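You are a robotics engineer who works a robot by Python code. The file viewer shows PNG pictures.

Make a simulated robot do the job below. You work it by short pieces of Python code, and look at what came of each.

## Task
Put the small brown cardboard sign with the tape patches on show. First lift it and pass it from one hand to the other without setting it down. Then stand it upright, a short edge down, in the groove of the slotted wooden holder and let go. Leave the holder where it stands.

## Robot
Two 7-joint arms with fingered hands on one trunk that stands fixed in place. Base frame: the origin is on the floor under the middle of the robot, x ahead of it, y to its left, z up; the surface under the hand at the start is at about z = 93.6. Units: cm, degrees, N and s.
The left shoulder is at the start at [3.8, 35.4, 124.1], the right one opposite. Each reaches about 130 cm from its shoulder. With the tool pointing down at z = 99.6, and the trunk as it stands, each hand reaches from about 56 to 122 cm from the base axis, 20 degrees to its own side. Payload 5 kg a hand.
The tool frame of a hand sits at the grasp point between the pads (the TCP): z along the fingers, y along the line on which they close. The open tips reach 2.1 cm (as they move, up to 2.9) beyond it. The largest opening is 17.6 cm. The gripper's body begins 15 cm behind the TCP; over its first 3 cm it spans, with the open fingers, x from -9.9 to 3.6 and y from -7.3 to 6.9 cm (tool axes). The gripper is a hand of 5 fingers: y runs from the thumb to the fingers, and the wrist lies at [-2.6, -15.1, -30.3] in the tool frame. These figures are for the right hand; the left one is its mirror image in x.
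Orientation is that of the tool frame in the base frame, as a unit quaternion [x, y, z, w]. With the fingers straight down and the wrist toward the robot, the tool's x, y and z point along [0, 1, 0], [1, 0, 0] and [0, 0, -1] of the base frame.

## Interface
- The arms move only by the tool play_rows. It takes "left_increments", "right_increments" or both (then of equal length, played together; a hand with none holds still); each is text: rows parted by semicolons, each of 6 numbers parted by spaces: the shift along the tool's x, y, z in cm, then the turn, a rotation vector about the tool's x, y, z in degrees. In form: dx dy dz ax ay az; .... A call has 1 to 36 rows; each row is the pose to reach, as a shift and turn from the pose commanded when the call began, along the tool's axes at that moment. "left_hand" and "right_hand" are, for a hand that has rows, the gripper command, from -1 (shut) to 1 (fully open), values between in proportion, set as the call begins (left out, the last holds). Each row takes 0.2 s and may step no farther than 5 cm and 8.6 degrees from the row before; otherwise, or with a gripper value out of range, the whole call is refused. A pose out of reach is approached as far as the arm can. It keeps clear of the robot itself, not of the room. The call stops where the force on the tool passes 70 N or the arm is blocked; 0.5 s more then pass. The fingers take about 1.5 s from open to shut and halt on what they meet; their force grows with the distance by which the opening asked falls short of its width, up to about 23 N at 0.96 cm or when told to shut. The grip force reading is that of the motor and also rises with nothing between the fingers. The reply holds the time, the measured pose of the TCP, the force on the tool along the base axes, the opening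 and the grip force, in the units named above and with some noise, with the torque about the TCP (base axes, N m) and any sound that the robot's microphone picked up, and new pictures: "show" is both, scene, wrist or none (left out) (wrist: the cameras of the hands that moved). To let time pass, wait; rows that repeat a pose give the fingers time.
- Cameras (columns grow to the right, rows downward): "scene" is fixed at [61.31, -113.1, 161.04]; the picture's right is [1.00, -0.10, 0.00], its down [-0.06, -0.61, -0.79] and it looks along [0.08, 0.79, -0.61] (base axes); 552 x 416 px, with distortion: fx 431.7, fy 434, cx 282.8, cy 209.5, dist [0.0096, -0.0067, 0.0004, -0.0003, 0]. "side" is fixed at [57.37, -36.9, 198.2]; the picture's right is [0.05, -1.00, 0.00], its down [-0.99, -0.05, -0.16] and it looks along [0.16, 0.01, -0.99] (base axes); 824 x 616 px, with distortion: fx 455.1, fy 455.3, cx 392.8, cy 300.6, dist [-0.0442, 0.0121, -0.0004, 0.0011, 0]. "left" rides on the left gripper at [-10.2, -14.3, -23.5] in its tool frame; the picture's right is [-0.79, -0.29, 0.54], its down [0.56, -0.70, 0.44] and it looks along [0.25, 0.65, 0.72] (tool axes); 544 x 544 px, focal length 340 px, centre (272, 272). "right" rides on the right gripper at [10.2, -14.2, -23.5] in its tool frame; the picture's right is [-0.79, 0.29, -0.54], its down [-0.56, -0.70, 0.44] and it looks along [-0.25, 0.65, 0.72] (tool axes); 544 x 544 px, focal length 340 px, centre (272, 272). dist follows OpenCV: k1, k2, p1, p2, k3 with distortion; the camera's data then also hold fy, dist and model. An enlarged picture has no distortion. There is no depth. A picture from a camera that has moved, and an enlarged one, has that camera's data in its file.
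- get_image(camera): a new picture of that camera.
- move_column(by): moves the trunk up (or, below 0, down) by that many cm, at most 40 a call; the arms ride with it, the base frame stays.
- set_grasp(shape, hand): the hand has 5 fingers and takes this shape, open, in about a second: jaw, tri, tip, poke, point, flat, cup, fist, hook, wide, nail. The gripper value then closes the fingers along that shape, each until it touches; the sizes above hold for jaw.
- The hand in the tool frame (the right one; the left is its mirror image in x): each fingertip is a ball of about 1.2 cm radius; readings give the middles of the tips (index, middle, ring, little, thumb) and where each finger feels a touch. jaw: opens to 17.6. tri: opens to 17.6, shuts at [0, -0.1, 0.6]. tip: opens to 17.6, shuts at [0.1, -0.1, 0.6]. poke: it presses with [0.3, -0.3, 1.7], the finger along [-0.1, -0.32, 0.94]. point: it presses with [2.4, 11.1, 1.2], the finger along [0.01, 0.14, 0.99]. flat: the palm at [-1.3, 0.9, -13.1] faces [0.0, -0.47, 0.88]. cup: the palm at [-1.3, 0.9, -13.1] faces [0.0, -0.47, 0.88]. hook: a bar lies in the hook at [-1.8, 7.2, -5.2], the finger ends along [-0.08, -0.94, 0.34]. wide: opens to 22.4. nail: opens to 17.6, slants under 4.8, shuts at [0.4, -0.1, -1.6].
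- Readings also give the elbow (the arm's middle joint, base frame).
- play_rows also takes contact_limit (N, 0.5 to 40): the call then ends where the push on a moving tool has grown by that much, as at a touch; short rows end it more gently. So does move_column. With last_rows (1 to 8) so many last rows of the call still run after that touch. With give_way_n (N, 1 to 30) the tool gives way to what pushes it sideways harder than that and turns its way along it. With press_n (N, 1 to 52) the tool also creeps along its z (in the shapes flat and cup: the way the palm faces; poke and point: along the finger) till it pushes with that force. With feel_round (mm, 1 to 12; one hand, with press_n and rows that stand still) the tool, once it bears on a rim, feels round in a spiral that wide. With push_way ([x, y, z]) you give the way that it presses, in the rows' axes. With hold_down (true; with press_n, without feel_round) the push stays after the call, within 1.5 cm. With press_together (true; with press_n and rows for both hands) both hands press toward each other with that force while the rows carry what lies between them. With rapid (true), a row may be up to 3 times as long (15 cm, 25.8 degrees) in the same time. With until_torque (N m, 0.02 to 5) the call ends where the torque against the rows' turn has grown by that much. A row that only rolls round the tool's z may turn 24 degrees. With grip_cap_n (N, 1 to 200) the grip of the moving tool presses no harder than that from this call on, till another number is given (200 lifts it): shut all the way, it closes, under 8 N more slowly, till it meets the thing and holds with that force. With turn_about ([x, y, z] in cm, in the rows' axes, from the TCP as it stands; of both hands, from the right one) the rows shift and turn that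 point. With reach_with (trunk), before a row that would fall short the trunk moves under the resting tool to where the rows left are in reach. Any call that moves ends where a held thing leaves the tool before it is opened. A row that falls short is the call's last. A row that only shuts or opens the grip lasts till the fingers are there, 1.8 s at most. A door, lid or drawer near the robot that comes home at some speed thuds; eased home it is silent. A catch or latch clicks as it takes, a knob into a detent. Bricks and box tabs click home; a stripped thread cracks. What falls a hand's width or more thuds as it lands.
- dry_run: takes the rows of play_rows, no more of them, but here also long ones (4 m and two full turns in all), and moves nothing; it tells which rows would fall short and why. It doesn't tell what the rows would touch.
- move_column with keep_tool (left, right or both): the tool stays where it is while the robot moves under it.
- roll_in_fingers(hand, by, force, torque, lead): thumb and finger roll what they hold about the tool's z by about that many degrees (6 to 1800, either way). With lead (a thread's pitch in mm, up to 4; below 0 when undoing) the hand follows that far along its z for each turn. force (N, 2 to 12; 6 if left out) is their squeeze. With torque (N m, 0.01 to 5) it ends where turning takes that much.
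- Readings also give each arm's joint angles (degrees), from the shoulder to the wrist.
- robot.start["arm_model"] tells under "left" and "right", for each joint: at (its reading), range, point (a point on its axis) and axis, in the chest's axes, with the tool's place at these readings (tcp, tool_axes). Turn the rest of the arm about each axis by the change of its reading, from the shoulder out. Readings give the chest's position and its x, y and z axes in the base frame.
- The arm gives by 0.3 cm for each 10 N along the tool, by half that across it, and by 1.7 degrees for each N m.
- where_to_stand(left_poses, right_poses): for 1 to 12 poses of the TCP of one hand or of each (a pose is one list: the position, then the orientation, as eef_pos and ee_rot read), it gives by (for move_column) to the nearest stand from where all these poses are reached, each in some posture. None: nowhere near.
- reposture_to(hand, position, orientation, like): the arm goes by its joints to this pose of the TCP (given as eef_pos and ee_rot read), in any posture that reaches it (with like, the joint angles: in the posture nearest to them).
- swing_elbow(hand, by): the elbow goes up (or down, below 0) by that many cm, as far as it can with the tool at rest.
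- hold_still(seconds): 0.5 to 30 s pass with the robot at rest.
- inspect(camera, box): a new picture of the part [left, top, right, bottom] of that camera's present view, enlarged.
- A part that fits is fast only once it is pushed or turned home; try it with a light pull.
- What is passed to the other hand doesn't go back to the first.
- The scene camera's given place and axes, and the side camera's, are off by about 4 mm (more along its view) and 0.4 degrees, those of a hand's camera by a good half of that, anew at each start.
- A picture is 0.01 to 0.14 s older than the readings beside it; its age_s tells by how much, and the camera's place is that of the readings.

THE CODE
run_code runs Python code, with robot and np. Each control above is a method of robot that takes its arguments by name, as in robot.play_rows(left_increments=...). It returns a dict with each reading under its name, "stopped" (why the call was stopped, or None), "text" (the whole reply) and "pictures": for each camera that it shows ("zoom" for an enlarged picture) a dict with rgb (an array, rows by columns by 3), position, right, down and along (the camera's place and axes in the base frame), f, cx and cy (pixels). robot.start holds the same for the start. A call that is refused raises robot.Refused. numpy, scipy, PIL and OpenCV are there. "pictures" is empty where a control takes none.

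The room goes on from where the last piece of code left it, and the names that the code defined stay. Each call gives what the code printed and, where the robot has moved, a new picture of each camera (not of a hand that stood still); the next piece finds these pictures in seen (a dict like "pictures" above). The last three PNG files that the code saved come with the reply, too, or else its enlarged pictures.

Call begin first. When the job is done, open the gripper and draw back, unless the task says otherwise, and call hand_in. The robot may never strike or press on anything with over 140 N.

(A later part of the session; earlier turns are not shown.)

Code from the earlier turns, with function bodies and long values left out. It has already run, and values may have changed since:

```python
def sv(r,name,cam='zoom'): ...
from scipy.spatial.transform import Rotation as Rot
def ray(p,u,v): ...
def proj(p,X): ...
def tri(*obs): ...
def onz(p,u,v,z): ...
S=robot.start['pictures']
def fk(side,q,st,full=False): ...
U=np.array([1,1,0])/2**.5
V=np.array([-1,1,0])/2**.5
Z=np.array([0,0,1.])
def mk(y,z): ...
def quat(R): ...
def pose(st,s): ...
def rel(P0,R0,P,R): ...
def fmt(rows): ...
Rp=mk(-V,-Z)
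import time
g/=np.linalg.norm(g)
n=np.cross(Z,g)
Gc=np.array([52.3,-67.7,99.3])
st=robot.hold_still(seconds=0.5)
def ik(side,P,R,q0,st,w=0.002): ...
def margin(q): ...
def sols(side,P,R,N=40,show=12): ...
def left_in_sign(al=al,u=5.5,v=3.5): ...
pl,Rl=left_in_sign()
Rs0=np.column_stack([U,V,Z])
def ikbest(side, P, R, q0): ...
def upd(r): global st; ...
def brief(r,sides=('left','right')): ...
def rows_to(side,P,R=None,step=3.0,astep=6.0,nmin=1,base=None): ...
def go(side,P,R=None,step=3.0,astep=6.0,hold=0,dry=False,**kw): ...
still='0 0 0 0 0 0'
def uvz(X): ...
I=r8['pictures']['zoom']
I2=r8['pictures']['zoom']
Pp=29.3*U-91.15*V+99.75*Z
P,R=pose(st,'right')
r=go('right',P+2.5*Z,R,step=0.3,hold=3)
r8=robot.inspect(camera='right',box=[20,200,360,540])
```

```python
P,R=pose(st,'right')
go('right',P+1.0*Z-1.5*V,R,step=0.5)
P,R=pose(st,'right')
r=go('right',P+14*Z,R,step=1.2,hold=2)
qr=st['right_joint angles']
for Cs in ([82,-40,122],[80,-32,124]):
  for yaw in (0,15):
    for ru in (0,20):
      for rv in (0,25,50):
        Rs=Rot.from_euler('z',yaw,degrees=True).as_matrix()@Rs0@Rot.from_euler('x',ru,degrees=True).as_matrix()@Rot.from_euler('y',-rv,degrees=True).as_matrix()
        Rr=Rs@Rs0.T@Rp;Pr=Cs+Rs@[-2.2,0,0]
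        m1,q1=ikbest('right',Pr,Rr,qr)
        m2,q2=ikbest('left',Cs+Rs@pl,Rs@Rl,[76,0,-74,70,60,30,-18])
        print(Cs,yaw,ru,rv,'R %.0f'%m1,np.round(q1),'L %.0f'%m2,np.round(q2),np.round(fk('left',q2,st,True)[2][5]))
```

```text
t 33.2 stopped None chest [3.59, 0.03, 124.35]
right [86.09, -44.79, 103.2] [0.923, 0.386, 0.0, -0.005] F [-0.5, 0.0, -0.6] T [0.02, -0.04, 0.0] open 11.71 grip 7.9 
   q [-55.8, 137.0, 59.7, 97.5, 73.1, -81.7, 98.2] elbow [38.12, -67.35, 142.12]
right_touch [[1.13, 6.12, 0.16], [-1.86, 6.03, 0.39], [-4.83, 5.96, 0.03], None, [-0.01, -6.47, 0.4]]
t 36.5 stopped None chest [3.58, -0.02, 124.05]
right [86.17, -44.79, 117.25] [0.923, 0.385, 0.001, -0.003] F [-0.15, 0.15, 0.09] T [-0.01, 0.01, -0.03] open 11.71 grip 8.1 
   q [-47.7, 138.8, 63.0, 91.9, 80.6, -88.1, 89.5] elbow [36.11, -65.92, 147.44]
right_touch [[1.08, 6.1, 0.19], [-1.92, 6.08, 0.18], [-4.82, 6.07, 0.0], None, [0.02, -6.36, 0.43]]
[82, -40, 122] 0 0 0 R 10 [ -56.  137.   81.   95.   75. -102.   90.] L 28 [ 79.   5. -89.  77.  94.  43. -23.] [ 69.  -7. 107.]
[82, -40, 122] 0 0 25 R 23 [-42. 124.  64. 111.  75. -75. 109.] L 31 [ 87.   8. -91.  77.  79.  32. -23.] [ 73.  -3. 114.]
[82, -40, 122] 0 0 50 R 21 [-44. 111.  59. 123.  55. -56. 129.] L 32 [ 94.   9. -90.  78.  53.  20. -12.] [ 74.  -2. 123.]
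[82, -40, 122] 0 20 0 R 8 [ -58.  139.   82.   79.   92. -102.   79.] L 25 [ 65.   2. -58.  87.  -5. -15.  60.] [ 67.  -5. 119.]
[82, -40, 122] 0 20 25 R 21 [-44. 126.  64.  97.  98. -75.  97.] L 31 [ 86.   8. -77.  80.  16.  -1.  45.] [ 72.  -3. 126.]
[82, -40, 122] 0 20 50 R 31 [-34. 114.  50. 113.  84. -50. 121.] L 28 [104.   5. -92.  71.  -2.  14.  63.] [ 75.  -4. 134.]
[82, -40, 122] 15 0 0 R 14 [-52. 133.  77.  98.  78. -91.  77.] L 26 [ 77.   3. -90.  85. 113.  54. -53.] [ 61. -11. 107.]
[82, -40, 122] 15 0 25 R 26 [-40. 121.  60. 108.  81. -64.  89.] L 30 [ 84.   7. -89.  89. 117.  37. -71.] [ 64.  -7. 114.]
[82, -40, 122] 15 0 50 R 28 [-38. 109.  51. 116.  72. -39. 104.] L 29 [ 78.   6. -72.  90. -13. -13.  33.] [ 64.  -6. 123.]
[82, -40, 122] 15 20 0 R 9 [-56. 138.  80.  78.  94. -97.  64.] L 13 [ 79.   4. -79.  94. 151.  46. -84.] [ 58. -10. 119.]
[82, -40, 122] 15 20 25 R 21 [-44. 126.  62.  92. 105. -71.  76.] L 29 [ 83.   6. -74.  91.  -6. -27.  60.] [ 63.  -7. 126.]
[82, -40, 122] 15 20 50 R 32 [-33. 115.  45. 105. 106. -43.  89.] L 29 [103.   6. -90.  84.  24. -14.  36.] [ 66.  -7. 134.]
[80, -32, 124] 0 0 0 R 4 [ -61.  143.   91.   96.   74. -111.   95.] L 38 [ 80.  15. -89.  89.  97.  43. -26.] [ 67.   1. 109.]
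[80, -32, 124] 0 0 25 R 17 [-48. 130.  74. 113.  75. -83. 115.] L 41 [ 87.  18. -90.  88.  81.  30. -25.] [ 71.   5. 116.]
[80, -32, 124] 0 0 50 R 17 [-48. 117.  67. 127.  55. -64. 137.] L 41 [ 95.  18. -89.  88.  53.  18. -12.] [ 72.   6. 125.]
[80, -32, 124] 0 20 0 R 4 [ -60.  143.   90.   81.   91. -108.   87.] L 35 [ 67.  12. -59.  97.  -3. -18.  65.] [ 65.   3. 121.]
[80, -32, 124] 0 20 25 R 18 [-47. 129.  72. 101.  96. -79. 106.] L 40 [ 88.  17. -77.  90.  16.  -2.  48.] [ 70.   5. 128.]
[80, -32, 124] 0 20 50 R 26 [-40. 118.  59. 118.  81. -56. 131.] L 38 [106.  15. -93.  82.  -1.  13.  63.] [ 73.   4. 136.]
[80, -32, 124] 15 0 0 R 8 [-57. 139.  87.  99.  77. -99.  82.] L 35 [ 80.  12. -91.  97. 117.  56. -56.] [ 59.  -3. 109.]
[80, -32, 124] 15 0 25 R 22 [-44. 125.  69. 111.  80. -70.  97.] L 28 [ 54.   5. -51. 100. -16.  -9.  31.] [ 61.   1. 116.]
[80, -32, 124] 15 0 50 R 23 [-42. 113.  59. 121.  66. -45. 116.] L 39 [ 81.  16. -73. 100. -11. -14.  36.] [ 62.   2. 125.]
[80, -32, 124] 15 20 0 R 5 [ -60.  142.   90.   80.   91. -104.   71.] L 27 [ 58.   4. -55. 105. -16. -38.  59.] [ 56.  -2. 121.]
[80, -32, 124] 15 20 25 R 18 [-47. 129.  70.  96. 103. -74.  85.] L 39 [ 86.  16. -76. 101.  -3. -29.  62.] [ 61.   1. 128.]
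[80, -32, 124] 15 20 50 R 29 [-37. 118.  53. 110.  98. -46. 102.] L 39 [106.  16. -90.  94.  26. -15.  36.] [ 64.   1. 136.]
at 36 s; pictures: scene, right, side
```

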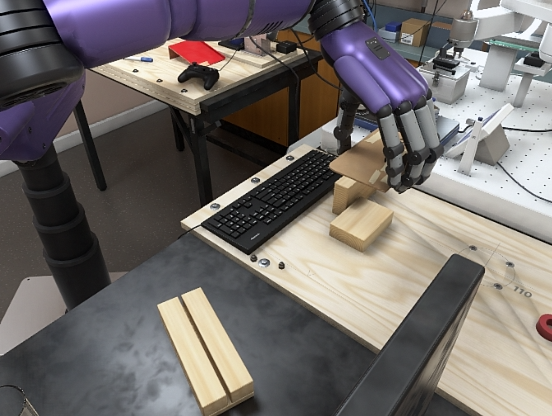

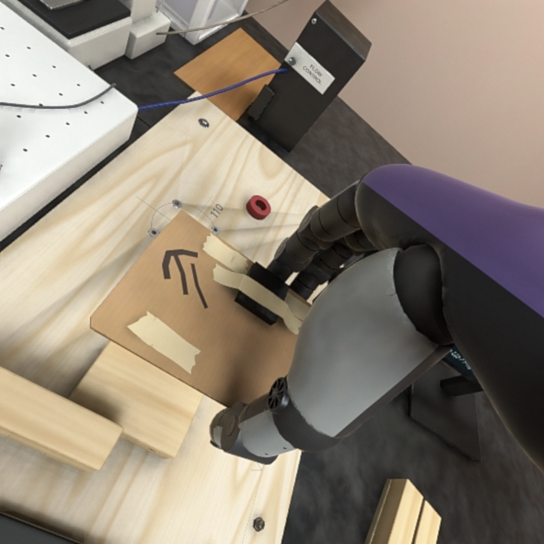

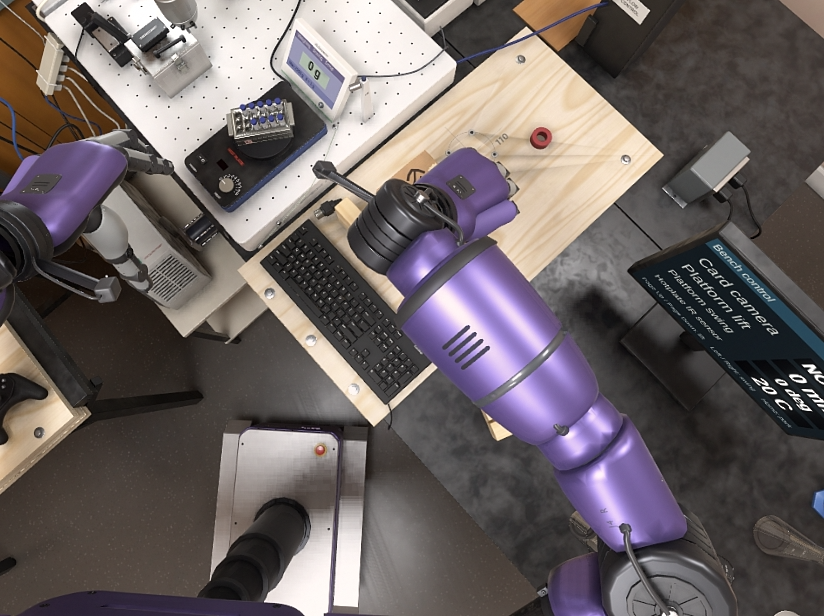

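```python
def Rsign(yaw,ru,rv): return Rot.from_euler('z',yaw,degrees=True).as_matrix()@Rs0@Rot.from_euler('x',ru,degrees=True).as_matrix()@Rot.from_euler('y',-rv,degrees=True).as_matrix()
Cs=np.array([82,-40,123.]);Rs=Rsign(8,3,45)
Rr=Rs@Rs0.T@Rp;Pr=Cs+Rs@[-2.2,0,0]
go('right',Pr,Rr,step=1,astep=2.5,dry=True)
r=go('right',Pr,Rr,step=1,astep=2.5,hold=2)
Rw=Rs@Rl;Pw=Cs+Rs@pl-15*Rw[:,2]
m,qw=ikbest('left',Pw,Rw,[94,9,-90,78,53,20,-12]);print(Pw,m,qw)
q0=np.array(st['left_joint angles'])
for s in np.linspace(0,1,9):
    P,R,pts,_=fk('left',q0+(qw-q0)*s,st,True);print('  ',np.round(P),np.round(pts[3]),np.round(pts[5]),'cam',np.round(P+R@[-10.2,-14.3,-23.5]),'tips',np.round(P+R@[0,10,0]),np.round(P+R@[0,-10,0]))
P,R=pose(st,'right');print('right cam',P+R@[10.2,-14.2,-23.5],'wrist',P+R@[-2.6,-15.1,-30.3])
```

```text
every row is in reach
right fingertips at the last pose, as now bent (base frame): [[87.4, -44.3, 121.4], [86.1, -46.1, 119.2], [84.5, -48.0, 117.7], [82.3, -50.6, 117.4], [75.3, -36.3, 121.5]]
t 40.8 stopped None chest [3.56, -0.0, 124.07]
right [81.0, -41.03, 121.58] [0.832, 0.403, 0.33, -0.192] F [0.33, 0.07, 0.04] T [-0.03, 0.0, -0.04] open 11.71 grip 8.4 
   q [-45.7, 109.1, 66.8, 118.3, 71.0, -56.4, 109.0] elbow [19.62, -81.6, 135.32]
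right_touch [[1.14, 6.05, 0.21], [-1.87, 6.09, 0.22], [-4.65, 5.96, -0.02], None, [-0.04, -6.38, 0.44]]
[ 71.43 -24.4  130.04] 34.78913176743927 [ 70.99  17.19 -59.93 109.21  32.38 -15.9   -6.68]
   [ 78.   4. 127.] [ 53.  41. 128.] [ 62.   7. 157.] cam [ 63.  -6. 150.] tips [ 88.   4. 127.] [ 68.   4. 127.]
   [ 81.  -0. 126.] [ 53.  42. 125.] [ 63.   7. 153.] cam [ 62.  -6. 147.] tips [ 91.  -2. 127.] [ 71.   2. 124.]
   [ 83.  -4. 125.] [ 53.  43. 122.] [ 63.   7. 149.] cam [ 60.  -6. 143.] tips [ 92.  -8. 127.] [ 74.  -1. 122.]
   [ 84.  -9. 124.] [ 53.  43. 119.] [ 63.   7. 146.] cam [ 59.  -6. 139.] tips [ 91. -14. 128.] [ 77.  -3. 120.]
   [ 84. -13. 124.] [ 53.  44. 117.] [ 62.   7. 142.] cam [ 57.  -5. 134.] tips [ 89. -20. 130.] [ 79.  -7. 119.]
   [ 83. -17. 125.] [ 52.  45. 114.] [ 62.   6. 138.] cam [ 57.  -4. 130.] tips [ 86. -24. 131.] [ 79. -10. 119.]
   [ 80. -20. 126.] [ 51.  46. 112.] [ 61.   7. 134.] cam [ 56.  -4. 125.] tips [ 81. -27. 133.] [ 79. -13. 120.]
   [ 76. -23. 128.] [ 50.  46. 109.] [ 60.   7. 131.] cam [ 55.  -4. 121.] tips [ 75. -30. 135.] [ 78. -16. 121.]
   [ 71. -24. 130.] [ 49.  47. 107.] [ 58.   7. 127.] cam [ 55.  -4. 118.] tips [ 67. -30. 137.] [ 75. -19. 123.]
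right cam [ 65.09 -40.69 146.17] wrist [ 55.83 -51.09 142.03]
at 41 s; pictures: scene, right, side
```

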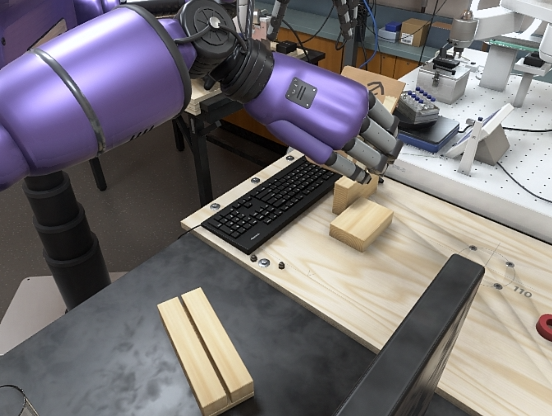

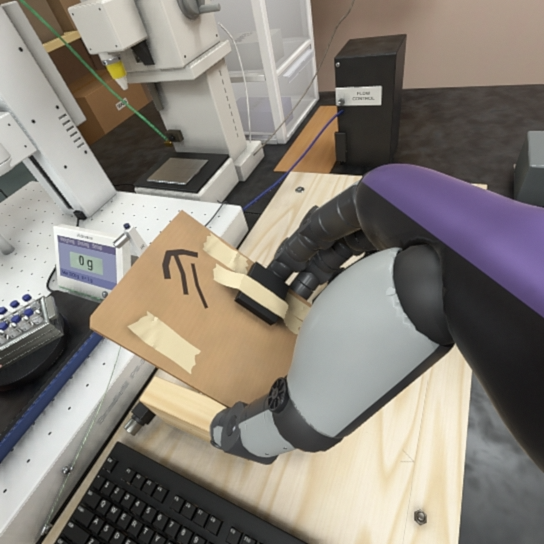

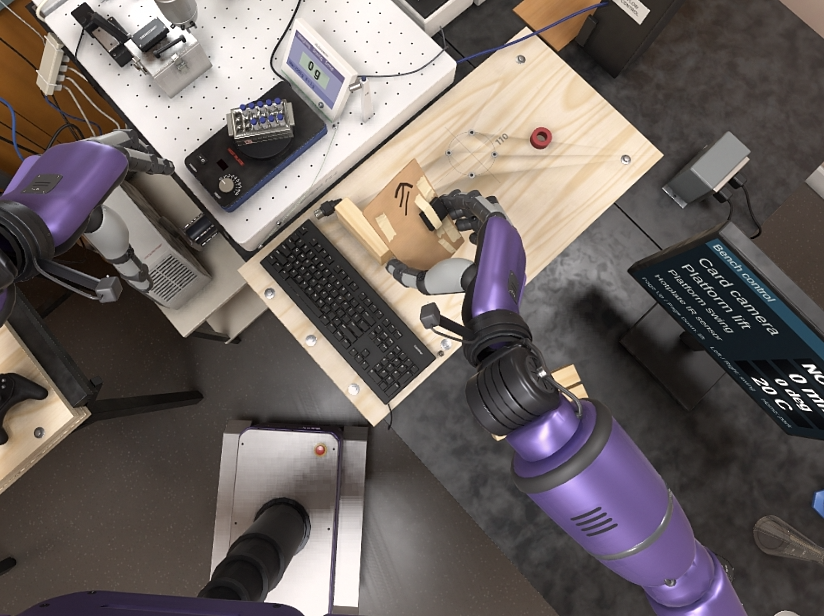

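```python
print('left table corner',tri((S['side'],90,412),(S['scene'],204,100)))
Pw=Cs+Rs@pl-24*Rw[:,2]
def ikq1(side,P,R,q0,w1=0.02):
    q=np.array(q0,float)
    for k in range(8):
        qq=q.copy();qq[0]=q0[0];q,e=ik(side,P,R,qq,st)
    return q,e
for back in (24,16,8,0):
    q,e=ikq1('left',Cs+Rs@pl-back*Rw[:,2],Rw,[100,25,-90,110,80,25,-50]);print(back,np.round(q),round(e,2),np.round(fk('left',q,st,True)[2][[3,5]]))
qw,e=ikq1('left',Pw,Rw,[100,25,-90,110,80,25,-50])
q0=np.array(st['left_joint angles'])
for s in np.linspace(0,1,9):
    P,R,pts,_=fk('left',q0+(qw-q0)*s,st,True);print('  ',np.round(P),np.round(pts[3]),np.round(pts[5]),'cam',np.round(P+R@[-10.2,-14.3,-23.5]))
print('sign corners',[np.round(Cs+Rs@[a,b,0]) for a in(9.75,-9.75) for b in (6.25,-6.25)])
```

```text
left table corner (array([ 46.86,  27.14, 100.9 ]), array([1.04, 1.04]))
24 [104.  32. -94. 121. 139.  26. -88.] 0.0 [[ 47.  59. 131.]
 [ 52.  13. 129.]]
16 [103.  25. -96. 111. 131.  24. -81.] 0.0 [[ 50.  53. 131.]
 [ 58.   7. 127.]]
8 [101.  17. -97.  99. 121.  23. -70.] 0.0 [[ 52.  47. 130.]
 [ 63.   2. 126.]]
0 [100.   9. -97.  85. 107.  22. -56.] 0.0 [[ 53.  40. 128.]
 [ 69.  -4. 124.]]
   [ 78.   4. 127.] [ 53.  41. 128.] [ 62.   7. 157.] cam [ 63.  -6. 150.]
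   [ 76.  -3. 125.] [ 53.  43. 128.] [ 61.   6. 155.] cam [ 56.  -5. 147.]
   [ 72.  -9. 124.] [ 53.  46. 129.] [ 59.   6. 151.] cam [ 51.  -2. 143.]
   [ 66. -15. 123.] [ 52.  48. 129.] [ 58.   6. 148.] cam [ 48.   1. 139.]
   [ 61. -20. 123.] [ 51.  50. 130.] [ 57.   7. 144.] cam [ 47.   4. 134.]
   [ 57. -23. 125.] [ 50.  52. 130.] [ 56.   8. 140.] cam [ 46.   4. 130.]
   [ 56. -24. 128.] [ 50.  55. 131.] [ 55.   9. 137.] cam [ 46.   4. 126.]
   [ 59. -23. 131.] [ 49.  57. 131.] [ 54.  11. 133.] cam [ 47.   3. 123.]
   [ 65. -18. 132.] [ 47.  59. 131.] [ 52.  13. 129.] cam [ 49.   3. 119.]
sign corners [array([ 81., -31., 130.]), array([ 91., -38., 130.]), array([ 73., -42., 116.]), array([ 83., -49., 116.])]
at 41 s; pictures: none, as the robot has not moved
```

```python
r=upd(robot.play_rows(left_increments=';'.join([still]*3),left_hand=-0.2))
r=upd(robot.reposture_to(hand='left',position=list(Pw),orientation=quat(Rw),like=[float(x) for x in qw]));brief(r)
print(r['left_fingertips'])
```

```text
t 49.8 stopped None chest [3.56, 0.0, 124.64]
left [65.25, -18.09, 131.82] [0.774, 0.003, 0.441, 0.455] F [-0.3, -0.9, -0.2] T [0.0, 0.01, 0.02] open 6.99 grip 0.0 
   q [106.3, 32.3, -96.5, 123.7, 139.6, 28.2, -88.1] elbow [47.06, 58.95, 133.77]
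right [81.01, -41.06, 121.56] [0.832, 0.402, 0.33, -0.192] F [0.3, -0.5, 0.1] T [-0.01, 0.0, 0.0] open 11.88 grip 8.3 
   q [-46.2, 109.0, 66.6, 118.4, 70.5, -56.1, 109.3] elbow [19.42, -81.47, 136.02]
right_touch [[1.09, 6.08, 0.34], [-2.12, 6.13, 0.36], [-4.78, 6.01, 0.0], None, [0.04, -6.44, 0.42]]
[[-0.94, 4.64, 0.77], [1.92, 4.76, 0.73], [4.73, 4.73, 0.02], [7.39, 5.21, -2.16], [0.0, -4.86, 0.49]]
at 50 s; pictures: scene, left, side
```

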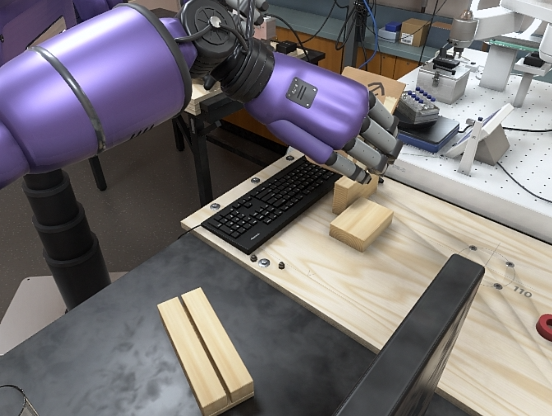

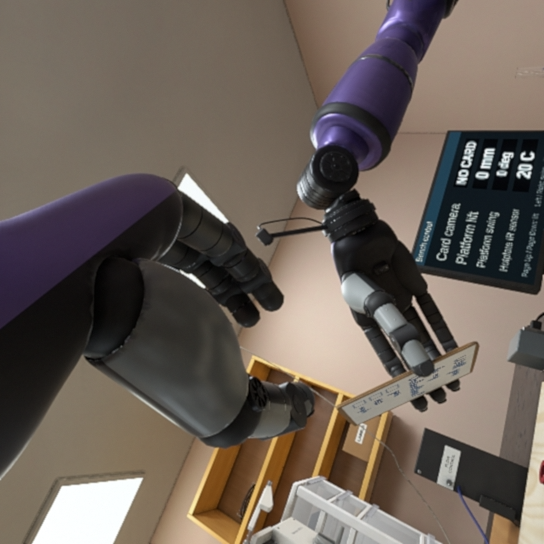

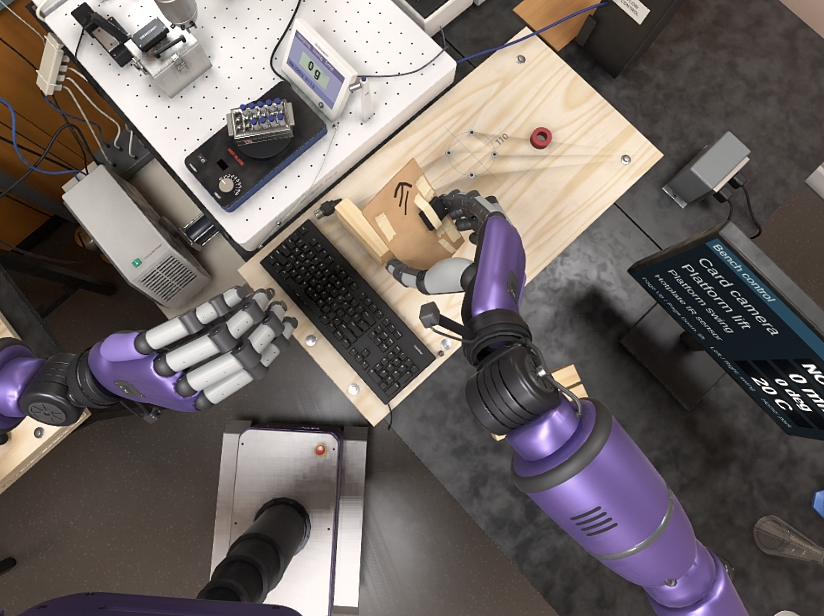

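```python
ra=robot.inspect(camera='left',box=[325,305,495,475]);sv(ra,'a.png')
rb=robot.inspect(camera='side',box=[340,145,500,305]);sv(rb,'b.png')
rc=robot.inspect(camera='right',box=[70,190,340,460]);sv(rc,'c.png')
```

```text
at 50 s; pictures: a.png, b.png, c.png
```

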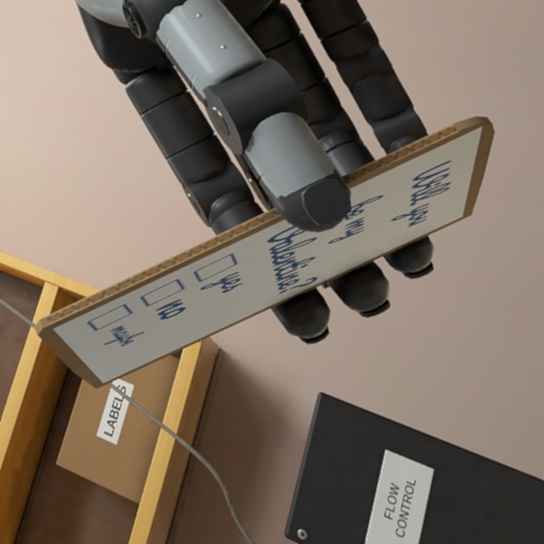

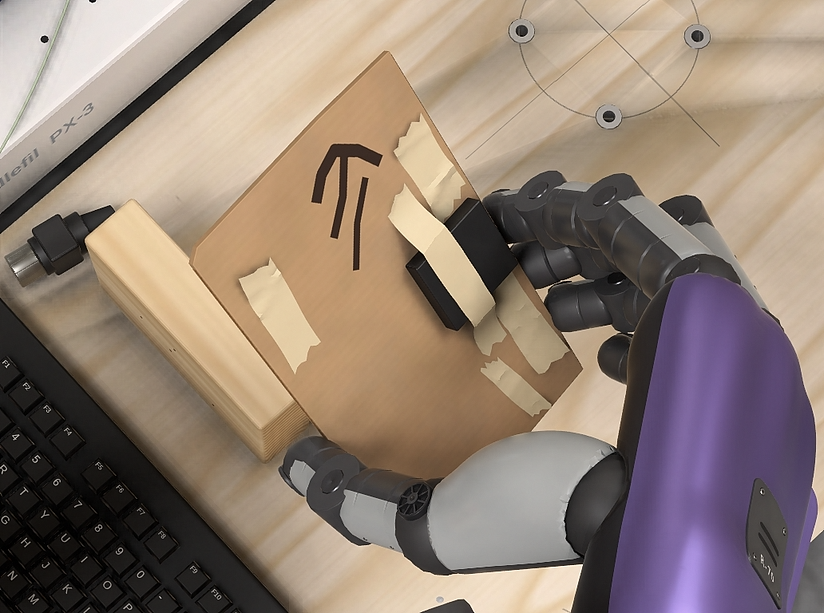

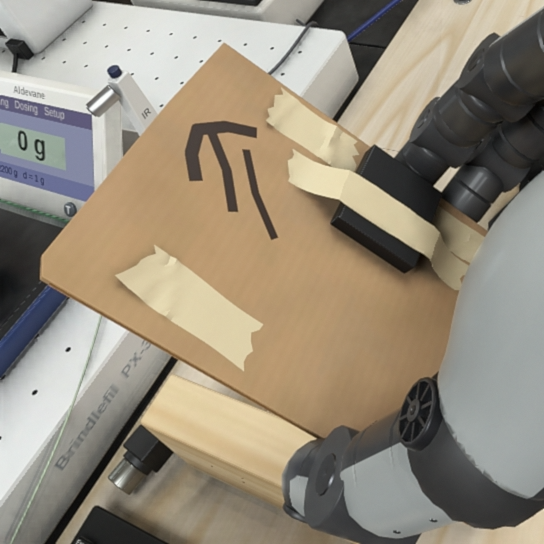

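```python
La,Lb,Lc=[r['pictures']['zoom'] for r in (ra,rb,rc)]
Pr_,Rr_=pose(st,'right')
def inR(X): return Rr_.T@(X-Pr_)
X,e=tri((La,100,388),(Lb,386,51),(Lc,224,43));print('P1',inR(X),e)
X,e=tri((La,472,213),(Lb,583,369));print('P2',inR(X),e)
X,e=tri((La,38,322),(Lb,191,263),(Lc,41,278));print('P4',inR(X),e)
X,e=tri((Lb,356,269),(Lc,274,238));print('stroke',inR(X),e)
al=np.radians(18)
plA=np.array([-6.45,3.55,0]);RlA=mk([0,0,-1],[np.sin(al),-np.cos(al),0])
def segd(a0,a1,b0,b1):
    t=np.linspace(0,1,12)[:,None];A_=a0+(a1-a0)*t;B_=b0+(b1-b0)*t
    return np.linalg.norm(A_[:,None]-B_[None],axis=2).min()
qr=st['right_joint angles'];res=[];t=time.time()
for Cs_ in ([82,-36,124],[80,-24,126]):
  for yaw in (0,20,40):
    for ru in (0,25):
      for rv in (0,25,45):
        Rs_=Rsign(yaw,ru,rv)
        m1,q1=ikbest('right',Cs_+Rs_@[-2.2,0,0],Rs_@Rs0.T@Rp,qr)
        best=None
        for seed in ([100,10,-70,80,50,-70,40],[100,10,-70,80,-130,70,-140],[100,10,-70,80,130,70,120]):
            q2,e=ikq1('left',Cs_+Rs_@plA,Rs_@RlA,seed)
            if e<.1 and(best is None or margin(q2)>margin(best)): best=q2
        if best is None: print(Cs_,yaw,ru,rv,'left none');continue
        pr=fk('right',q1,st,True)[2];pL=fk('left',best,st,True)[2]
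        print(Cs_,yaw,ru,rv,'R %.0f'%m1,'L %.0f'%margin(best),np.round(best),np.round(pL[5]),'fore %.0f'%segd(pr[3],pr[5],pL[3],pL[5]))
print(time.time()-t)
```

```text
P1 [11.93  6.56 -0.09] [0.07 0.06 0.12]
P2 [-7.75  6.29 -0.29] [0.08 0.08]
P4 [12.01 -6.07 -0.19] [0.04 0.02 0.03]
stroke [ 6.1  -0.53 -0.56] [0.05 0.05]
[82, -36, 124] 0 0 0 R 6 L 8 [ 103.  -15.  -81.   83.   47.  -81. -107.] [ 47. -27. 139.] fore 22
[82, -36, 124] 0 0 25 R 19 L 4 [  98.  -19.  -87.   83. -150.   90.   61.] [ 43. -30. 130.] fore 25
[82, -36, 124] 0 0 45 R 23 L 3 [  99.  -20.  -98.   83. -158.   93.   56.] [ 43. -30. 122.] fore 26
[82, -36, 124] 0 25 0 left none
[82, -36, 124] 0 25 25 left none
[82, -36, 124] 0 25 45 R 27 L 1 [  98.  -22.  -81.   78. -145.  104.   27.] [ 44. -32. 135.] fore 26
[82, -36, 124] 20 0 0 left none
[82, -36, 124] 20 0 25 left none
[82, -36, 124] 20 0 45 left none
[82, -36, 124] 20 25 0 left none
[82, -36, 124] 20 25 25 left none
[82, -36, 124] 20 25 45 left none
[82, -36, 124] 40 0 0 left none
[82, -36, 124] 40 0 25 left none
[82, -36, 124] 40 0 45 left none
[82, -36, 124] 40 25 0 left none
[82, -36, 124] 40 25 25 left none
[82, -36, 124] 40 25 45 left none
[80, -24, 126] 0 0 0 R -2 L 21 [ 102.   -2.  -78.  101.   49.  -86. -105.] [ 45. -15. 141.] fore 24
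[80, -24, 126] 0 0 25 R 10 L 15 [  98.   -6.  -85.  103. -149.   97.   63.] [ 41. -18. 132.] fore 26
[80, -24, 126] 0 0 45 R 18 L 4 [  99.   -7.  -95.  103. -160.  100.   56.] [ 41. -18. 124.] fore 26
[80, -24, 126] 0 25 0 R -2 L 4 [  98.  -16.  -58.   78. -125.  111.   50.] [ 51. -21. 153.] fore 21
[80, -24, 126] 0 25 25 R 12 L 4 [  99.  -12.  -70.   89. -132.  111.   39.] [ 45. -22. 145.] fore 25
[80, -24, 126] 0 25 45 R 20 L 5 [  98.   -8.  -79.   98. -142.  110.   29.] [ 42. -20. 137.] fore 26
[80, -24, 126] 20 0 0 R 0 L 7 [ 103.  -16.  -79.   84.   45. -100.  -94.] [ 44. -27. 141.] fore 19
[80, -24, 126] 20 0 25 R 16 L 2 [  98.  -21.  -84.   82. -151.  111.   68.] [ 42. -31. 132.] fore 24
[80, -24, 126] 20 0 45 R 24 L 1 [  99.  -22.  -95.   82. -155.  114.   60.] [ 41. -32. 124.] fore 26
[80, -24, 126] 20 25 0 R -2 L 0 [ 113.  -23.  -74.   59.   70. -104. -112.] [ 52. -31. 153.] fore 15
[80, -24, 126] 20 25 25 left none
[80, -24, 126] 20 25 45 R 21 L 0 [ 108.  -22.  -87.   77. -129.  115.   45.] [ 43. -33. 137.] fore 24
[80, -24, 126] 40 0 0 left none
[80, -24, 126] 40 0 25 left none
[80, -24, 126] 40 0 45 left none
[80, -24, 126] 40 25 0 left none
[80, -24, 126] 40 25 25 left none
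[80, -24, 126] 40 25 45 left none
23.9769606590271
at 50 s; pictures: none, as the robot has not moved
```

```python
t=time.time()
for Cs_ in ([84,-36,124],[86,-28,127]):
  for yaw in (-10,-22):
    for ru in (-15,0):
      for rv in (25,45):
        Rs_=Rsign(yaw,ru,rv)
        m1,q1=ikbest('right',Cs_+Rs_@[-2.2,0,0],Rs_@Rs0.T@Rp,qr)
        best=None
        for seed in ([100,0,-85,90,30,-80,-120],):
            q2,e=ikq1('left',Cs_+Rs_@plA,Rs_@RlA,seed)
            if e<.1 and(best is None or margin(q2)>margin(best)): best=q2
        if best is None: print(Cs_,yaw,ru,rv,'left none');continue
        pr=fk('right',q1,st,True)[2];pL=fk('left',best,st,True)[2]
        print(Cs_,yaw,ru,rv,'R %.0f'%m1,np.round(q1),'L %.0f'%margin(best),np.round(best),np.round(pL[5]),'fore %.0f'%segd(pr[3],pr[5],pL[3],pL[5]))
print(time.time()-t)
```

```text
[84, -36, 124] -10 -15 25 R 13 [-52. 134.  73. 115.  58. -94. 124.] L 12 [  99.  -11.  -98.   91.   17.  -74. -103.] [ 47. -23. 122.] fore 26
[84, -36, 124] -10 -15 45 R 18 [-47. 126.  62. 126.  42. -79. 142.] L 8 [  99.  -15. -108.   86.    7.  -81. -106.] [ 48. -25. 114.] fore 26
[84, -36, 124] -10 0 25 R 15 [-51. 132.  74. 108.  72. -88. 120.] L 12 [ 100.  -11.  -89.   90.   33.  -79. -122.] [ 47. -23. 130.] fore 26
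[84, -36, 124] -10 0 45 R 23 [-43. 124.  60. 120.  59. -70. 141.] L 11 [ 100.  -12.  -99.   90.   20.  -82. -126.] [ 47. -24. 122.] fore 26
[84, -36, 124] -22 -15 25 R 7 [ -58.  140.   79.  110.   58. -108.  131.] L 21 [  99.   -2.  -98.   97.   14.  -60. -106.] [ 50. -16. 122.] fore 26
[84, -36, 124] -22 -15 45 R 14 [-51. 133.  66. 123.  45. -94. 151.] L 16 [  99.   -7. -108.   93.   -0.  -68. -106.] [ 51. -18. 114.] fore 26
[84, -36, 124] -22 0 25 R 11 [-55. 136.  79. 106.  71. -99. 131.] L 21 [ 100.   -2.  -89.   96.   35.  -66. -129.] [ 51. -16. 130.] fore 26
[84, -36, 124] -22 0 45 R 17 [-48. 130.  66. 120.  58. -85. 152.] L 20 [ 100.   -3.  -99.   97.   17.  -68. -129.] [ 50. -16. 122.] fore 26
[86, -28, 127] -10 -15 25 R 4 [ -61.  143.   86.  108.   56. -103.  122.] L 22 [ 100.   -1.  -95.  100.   17.  -74. -106.] [ 49. -15. 125.] fore 26
[86, -28, 127] -10 -15 45 R 12 [-53. 135.  71. 121.  45. -85. 143.] L 18 [ 100.   -5. -104.   95.    5.  -81. -110.] [ 50. -17. 117.] fore 26
[86, -28, 127] -10 0 25 R 7 [-58. 140.  86. 102.  70. -96. 121.] L 22 [ 100.   -1.  -86.   98.   34.  -80. -125.] [ 49. -15. 133.] fore 26
[86, -28, 127] -10 0 45 R 15 [-51. 132.  72. 116.  60. -78. 142.] L 21 [ 100.   -2.  -96.   99.   19.  -82. -129.] [ 49. -16. 125.] fore 26
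[86, -28, 127] -22 -15 25 R -1 [ -64.  147.   90.  105.   54. -114.  128.] L 31 [  99.    8.  -95.  104.   16.  -58. -110.] [ 52.  -8. 125.] fore 26
[86, -28, 127] -22 -15 45 R 6 [ -59.  141.   78.  117.   46. -102.  148.] L 27 [  99.    4. -105.  101.   -1.  -66. -109.] [ 53. -10. 117.] fore 26
[86, -28, 127] -22 0 25 R 0 [-49. 147.  73.  99.  78. -96. 134.] L 30 [ 100.    7.  -86.  103.   37.  -66. -133.] [ 53.  -8. 133.] fore 26
[86, -28, 127] -22 0 45 R 9 [-56. 138.  79. 114.  58. -93. 151.] L 30 [ 100.    7.  -96.  104.   18.  -67. -133.] [ 52.  -8. 125.] fore 26
6.903418779373169
at 50 s; pictures: none, as the robot has not moved
```

```python
Cs=np.array([85,-33,125.]);Rs=Rsign(-14,0,40)
PLg=Cs+Rs@plA;RLg=Rs@RlA
for back in (16,8,0):
    q,e=ikq1('left',PLg-back*RLg[:,2],RLg,[100,10,-90,110,20,-70,-130]);print(back,np.round(q),round(e,2),np.round(fk('left',q,st,True)[2][[3,5]]))
Pw=PLg-14*RLg[:,2]+[0,3,3]
qw,e=ikq1('left',Pw,RLg,[100,10,-90,110,20,-70,-130]);print(Pw,qw)
q0=np.array(st['left_joint angles'])
for s in np.linspace(0,1,9):
    P,R,pts,_=fk('left',q0+(qw-q0)*s,st,True);print('  ',np.round(P),np.round(pts[3]),np.round(pts[5]),'cam',np.round(P+R@[-10.2,-14.3,-23.5]))
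# insertion with far end down
Rsi=np.column_stack([-Z,-g,n]);print(np.linalg.det(Rsi))
for sh in (0,-1.5,-3):
  for dz in (0,7):
    Ci=Gc+sh*g;Ci[2]=94.8+9.85+dz
    P=Ci+Rsi@plA;R=Rsi@RlA
    m,q=ikbest('left',P,R,[88,-18,-91,75,-48,14,49])
    print(sh,dz,P,round(m,1),np.round(q),robot.where_to_stand(left_poses=[list(P)+quat(R)])['by'],'cam',P+R@[-10.2,-14.3,-23.5])
```

```text
16 [ 100.    4.  -98.  120.   19.  -91. -120.] 0.0 [[ 54.  36. 129.]
 [ 37.  -7. 122.]]
8 [ 100.    0.  -96.  109.   21.  -84. -123.] 0.0 [[ 53.  32. 129.]
 [ 43. -13. 123.]]
0 [ 100.   -5.  -95.   96.   22.  -77. -127.] 0.0 [[ 53.  28. 129.]
 [ 48. -18. 125.]]
[ 69.24 -19.8  121.07] [  99.94    7.23  -94.15  120.91   21.12  -89.56 -123.76]
   [ 63. -18. 133.] [ 47.  59. 134.] [ 50.  13. 130.] cam [ 47.   3. 120.]
   [ 56. -23. 128.] [ 48.  57. 133.] [ 49.  11. 129.] cam [ 48.   3. 117.]
   [ 51. -25. 121.] [ 49.  54. 133.] [ 48.   8. 128.] cam [ 50.   4. 115.]
   [ 49. -25. 114.] [ 51.  51. 132.] [ 47.   6. 128.] cam [ 53.   4. 115.]
   [ 51. -25. 109.] [ 51.  49. 132.] [ 46.   3. 127.] cam [ 56.   3. 117.]
   [ 56. -24. 107.] [ 52.  46. 131.] [ 44.   1. 127.] cam [ 57.   2. 121.]
   [ 62. -23. 108.] [ 53.  44. 131.] [ 42.  -1. 126.] cam [ 57.   0. 125.]
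   [ 67. -22. 113.] [ 53.  41. 130.] [ 41.  -3. 126.] cam [ 54.  -1. 130.]
   [ 69. -20. 121.] [ 53.  38. 130.] [ 39.  -5. 125.] cam [ 50.  -2. 134.]
1.0000000000000002
0 0 [ 50.81 -64.48 111.1 ] 1.0 [ 92. -22. -90.  67. -48.  20.  55.] 0.0 cam [ 53.1  -35.33 108.66]
0 7 [ 50.81 -64.48 118.1 ] 0.9 [100. -22. -90.  67. -39.  20.  55.] 0.0 cam [ 53.1  -35.33 115.66]
-1.5 0 [ 50.18 -63.12 111.1 ] 2.8 [ 92. -20. -90.  71. -52.  19.  60.] 0.0 cam [ 52.47 -33.97 108.66]
-1.5 7 [ 50.18 -63.12 118.1 ] 2.8 [101. -20. -90.  71. -41.  19.  57.] 0.0 cam [ 52.47 -33.97 115.66]
-3 0 [ 49.55 -61.75 111.1 ] 4.6 [ 92. -18. -90.  74. -54.  18.  62.] 0.0 cam [ 51.84 -32.61 108.66]
-3 7 [ 49.55 -61.75 118.1 ] 4.6 [100. -18. -90.  74. -46.  18.  62.] 0.0 cam [ 51.84 -32.61 115.66]
at 50 s; pictures: scene, side
```

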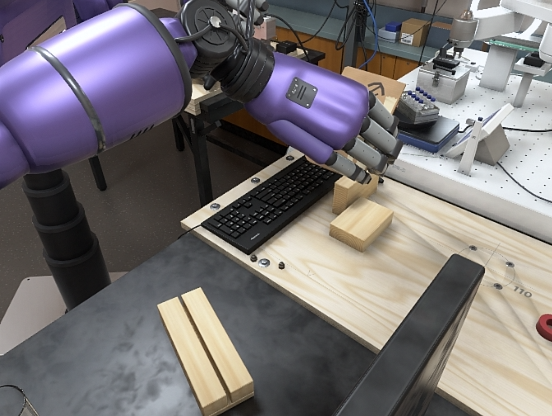

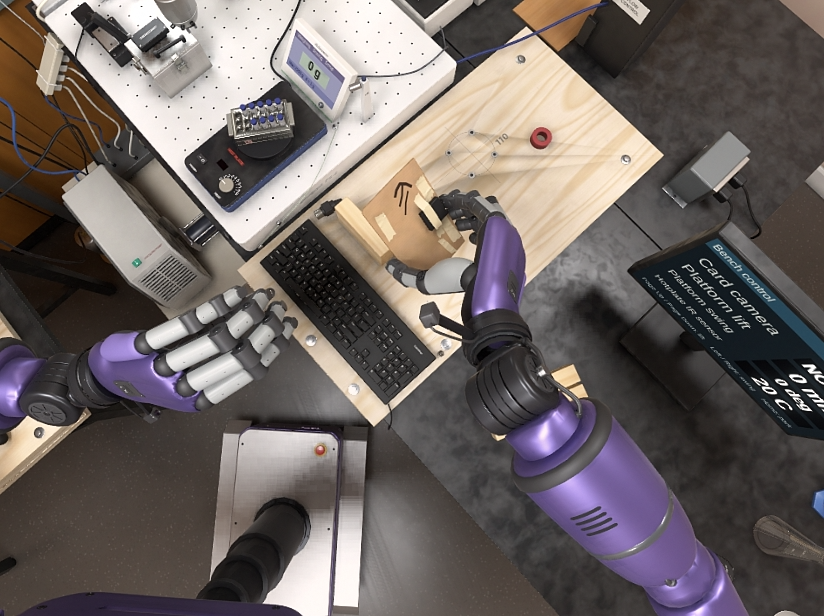

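```python
def showpath(side,qa,qb,n_=7):
    for s in np.linspace(0,1,n_):
        P,R,pts,_=fk(side,np.array(qa)+(np.array(qb)-np.array(qa))*s,st,True)
        print('  ',np.round(P),'el',np.round(pts[3]),'wr',np.round(pts[5]),'cam',np.round(P+R@[(-10.2 if side=='left' else 10.2),-14.3,-23.5]))
q1=np.array([106,28,-86,116,30,-25,-110.])
showpath('left',q0,q1);print();showpath('left',q1,qw)
```

```text
[ 63. -18. 133.] el [ 47.  59. 134.] wr [ 50.  13. 130.] cam [ 47.   3. 120.]
   [ 60. -20. 135.] el [ 47.  58. 134.] wr [ 51.  12. 131.] cam [ 51.   3. 120.]
   [ 58. -21. 135.] el [ 48.  58. 134.] wr [ 51.  12. 133.] cam [ 56.   4. 121.]
   [ 59. -22. 135.] el [ 48.  57. 134.] wr [ 52.  11. 134.] cam [ 60.   5. 124.]
   [ 61. -22. 135.] el [ 48.  57. 134.] wr [ 52.  11. 135.] cam [ 65.   7. 129.]
   [ 65. -21. 138.] el [ 48.  56. 134.] wr [ 53.  10. 137.] cam [ 67.   8. 136.]
   [ 69. -20. 143.] el [ 48.  56. 134.] wr [ 53.  10. 138.] cam [ 67.  10. 142.]

   [ 69. -20. 143.] el [ 48.  56. 134.] wr [ 53.  10. 138.] cam [ 67.  10. 142.]
   [ 70. -21. 138.] el [ 50.  53. 134.] wr [ 51.   7. 136.] cam [ 65.   8. 140.]
   [ 71. -22. 133.] el [ 51.  50. 133.] wr [ 49.   4. 134.] cam [ 63.   6. 139.]
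   [ 71. -22. 129.] el [ 52.  47. 132.] wr [ 47.   1. 131.] cam [ 60.   4. 137.]
   [ 71. -22. 126.] el [ 53.  44. 131.] wr [ 44.  -1. 129.] cam [ 57.   2. 136.]
   [ 70. -21. 123.] el [ 53.  41. 131.] wr [ 42.  -4. 127.] cam [ 53.   0. 135.]
   [ 69. -20. 121.] el [ 53.  38. 130.] wr [ 39.  -5. 125.] cam [ 50.  -2. 134.]
at 50 s; pictures: none, as the robot has not moved
```

```python
sR=np.array([2.1,0.05,0.0])  # sign centre in the right tool frame
RRg=Rs@Rs0.T@Rp;PRg=Cs-RRg@sR
go('right',PRg-12*Rs[:,1],RRg,step=1,astep=2.5,dry=True)
r=go('right',PRg-12*Rs[:,1],RRg,step=1,astep=2.5,hold=1)
P1_,R1_=fk('left',q1,st)
r=upd(robot.reposture_to(hand='left',position=list(P1_+[1.5,0,-1]),orientation=quat(R1_),like=[float(x) for x in q1]));brief(r,('left',))
```

```text
every row is in reach
right fingertips at the last pose, as now bent (base frame): [[94.5, -49.5, 123.8], [92.6, -50.8, 121.8], [90.3, -52.1, 120.5], [87.3, -53.7, 120.4], [86.2, -37.5, 123.2]]
t 52.5 stopped None chest [3.59, 0.0, 124.59]
right [89.82, -44.08, 123.55] [0.905, 0.25, 0.331, -0.094] F [0.1, 0.2, -0.9] T [-0.06, 0.03, -0.03] open 11.74 grip 8.1 
   q [-46.1, 124.6, 64.6, 108.8, 62.8, -72.6, 129.4] elbow [28.63, -74.76, 143.37]
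right_touch [[1.15, 6.08, 0.26], [-1.87, 6.08, 0.28], [-4.93, 5.95, 0.04], None, [0.01, -6.42, 0.44]]
t 57.8 stopped None chest [3.48, 0.02, 124.32]
left [70.92, -19.61, 141.9] [0.074, -0.464, 0.859, -0.203] F [-1.3, 0.5, 0.6] T [0.01, -0.01, -0.05] open 6.99 grip 0.1 
   q [112.6, 28.2, -93.1, 116.5, 19.2, -22.5, -95.2] elbow [47.04, 55.64, 138.89]
right_touch [[1.2, 6.12, 0.23], [-2.01, 6.09, 0.28], [-4.81, 6.01, 0.0], None, [0.02, -6.43, 0.53]]
at 58 s; pictures: scene, right, left, side
```

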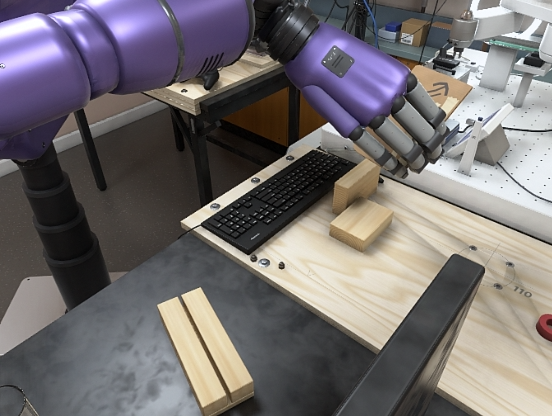

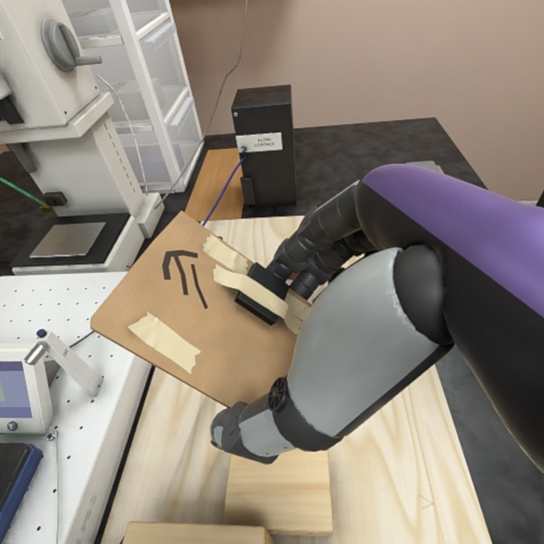

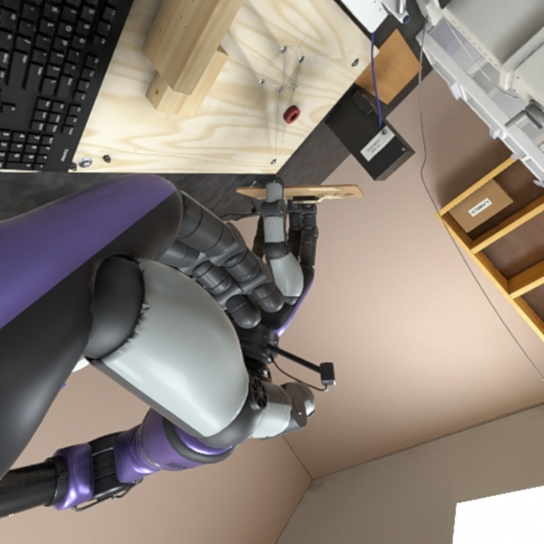

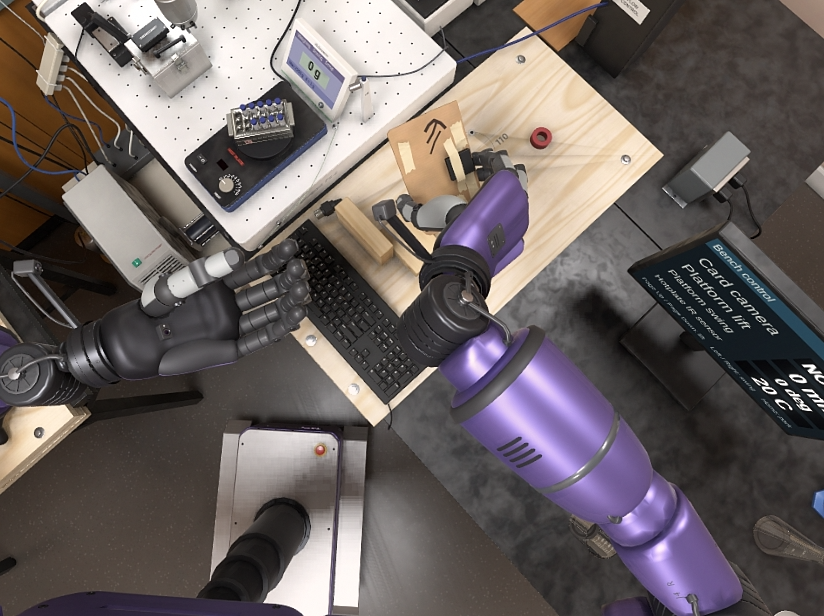

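```python
r=upd(robot.reposture_to(hand='left',position=list(Pw),orientation=quat(RLg),like=[float(x) for x in qw]));brief(r,('left',))
r=upd(robot.play_rows(left_increments=';'.join([still]*3),left_hand=-1));print('jaw shut',r['left_opening'],r['left_fingertips'])
r=upd(robot.set_grasp(shape='tri',hand='left'));print(r['left_opening'],r['left_fingertips'])
for c in (-1,-0.5):
    r=upd(robot.play_rows(left_increments=';'.join([still]*5),left_hand=c));print(c,r['left_opening'],r['left_fingertips'])
```

```text
t 60.8 stopped None chest [3.58, -0.08, 123.79]
left [69.19, -19.87, 121.17] [-0.032, 0.632, -0.578, 0.516] F [-0.6, -0.5, -0.1] T [0.02, 0.01, -0.02] open 6.99 grip 0.0 
   q [102.5, 6.7, -93.8, 122.7, 22.5, -91.3, -122.8] elbow [53.38, 37.54, 131.04]
right_touch [[1.15, 6.09, 0.2], [-1.87, 6.14, 0.32], [-4.86, 6.0, 0.06], None, [0.1, -6.38, 0.38]]
jaw shut 0.01 [[-1.08, 0.89, 0.7], [1.95, 0.47, 0.51], [4.77, 1.0, 0.02], [7.46, 1.26, -2.05], [0.01, -0.88, 0.31]]
16.75 [[-1.5, 9.28, 0.84], [1.65, 9.18, 0.88], [4.32, -1.23, -9.4], [6.37, -1.5, -10.29], [-0.03, -9.6, 0.5]]
-1 0.0 [[-1.56, 0.76, 0.61], [1.49, 0.7, 0.58], [4.26, -1.16, -9.91], [6.42, -1.36, -10.94], [0.12, -1.12, 0.46]]
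-0.5 4.26 [[-1.44, 3.49, 0.73], [1.44, 3.41, 0.67], [4.42, -1.2, -9.74], [6.43, -1.38, -10.88], [0.0, -3.57, 0.51]]
at 73 s; pictures: scene, left, side
```

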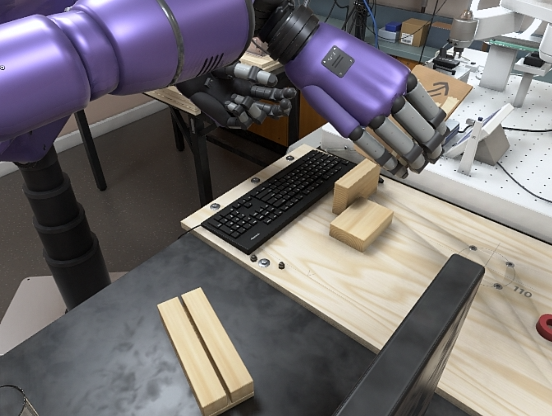

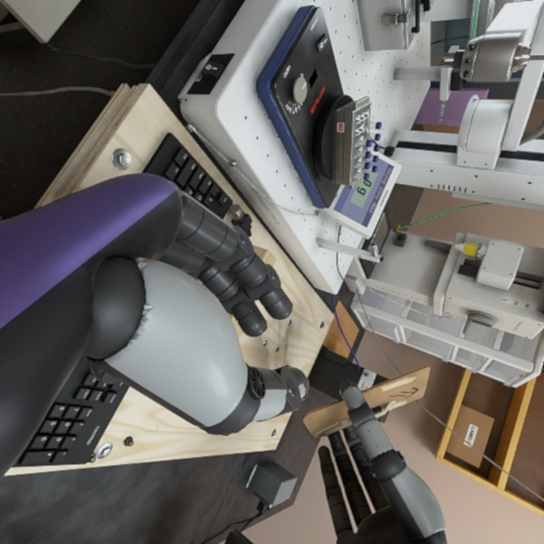

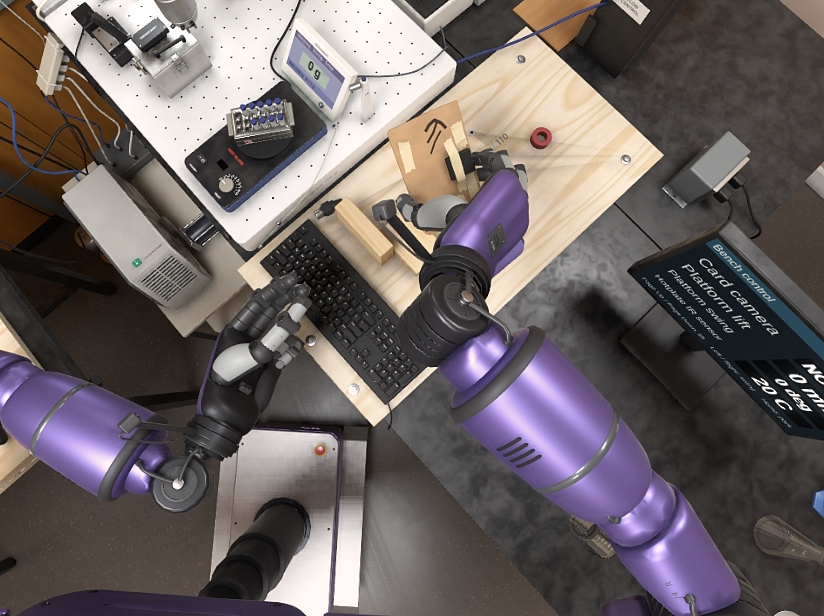

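```python
plA=np.array([-6.82,3.77,0])
r=go('right',PRg,RRg,step=1,astep=2.5,hold=1)
def left_target():
    Pr_,Rr_=pose(st,'right');Rs_=Rr_@Rp.T@Rs0;C_=Pr_+Rr_@sR
    return C_+Rs_@plA,Rs_@RlA
PLg,RLg=left_target()
go('left',PLg,RLg,step=1,dry=True)
r=go('left',PLg-7*RLg[:,2],RLg,step=1,hold=1,contact_limit=5)
sv(robot.inspect(camera='side',box=[270,170,470,320]),'a.png')
sv(robot.inspect(camera='left',box=[200,230,460,490]),'b.png')
```

```text
t 76.3 stopped None chest [3.59, -0.12, 123.81]
right [83.66, -33.72, 123.52] [0.906, 0.251, 0.327, -0.093] F [0.8, -0.1, -0.6] T [0.01, 0.01, 0.01] open 11.9 grip 7.8 
   q [-43.6, 130.9, 66.9, 117.1, 65.6, -80.7, 140.5] elbow [31.04, -70.92, 146.38]
right_touch [[1.05, 6.18, 0.23], [-2.0, 6.08, 0.22], [-4.77, 6.05, 0.06], None, [0.01, -6.38, 0.39]]
every row is in reach
left fingertips at the last pose, as now bent (base frame): [[81.6, -30.8, 118.9], [80.1, -32.7, 117.1], [69.0, -28.9, 116.9], [67.2, -29.4, 115.6], [76.8, -34.0, 123.4]]
t 80.5 stopped None chest [3.58, -0.09, 123.81]
left [73.7, -27.53, 119.05] [-0.037, 0.634, -0.578, 0.512] F [0.1, 0.5, 0.4] T [0.0, -0.01, -0.06] open 4.26 grip 0.1 
   q [100.9, -0.7, -95.0, 109.5, 21.6, -85.8, -123.9] elbow [53.46, 31.29, 129.2]
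right_touch [[1.02, 6.15, 0.13], [-1.88, 6.06, 0.24], [-4.84, 6.02, 0.03], None, [-0.06, -6.35, 0.48]]
at 80 s; pictures: scene, right, left, side, a.png, b.png
```

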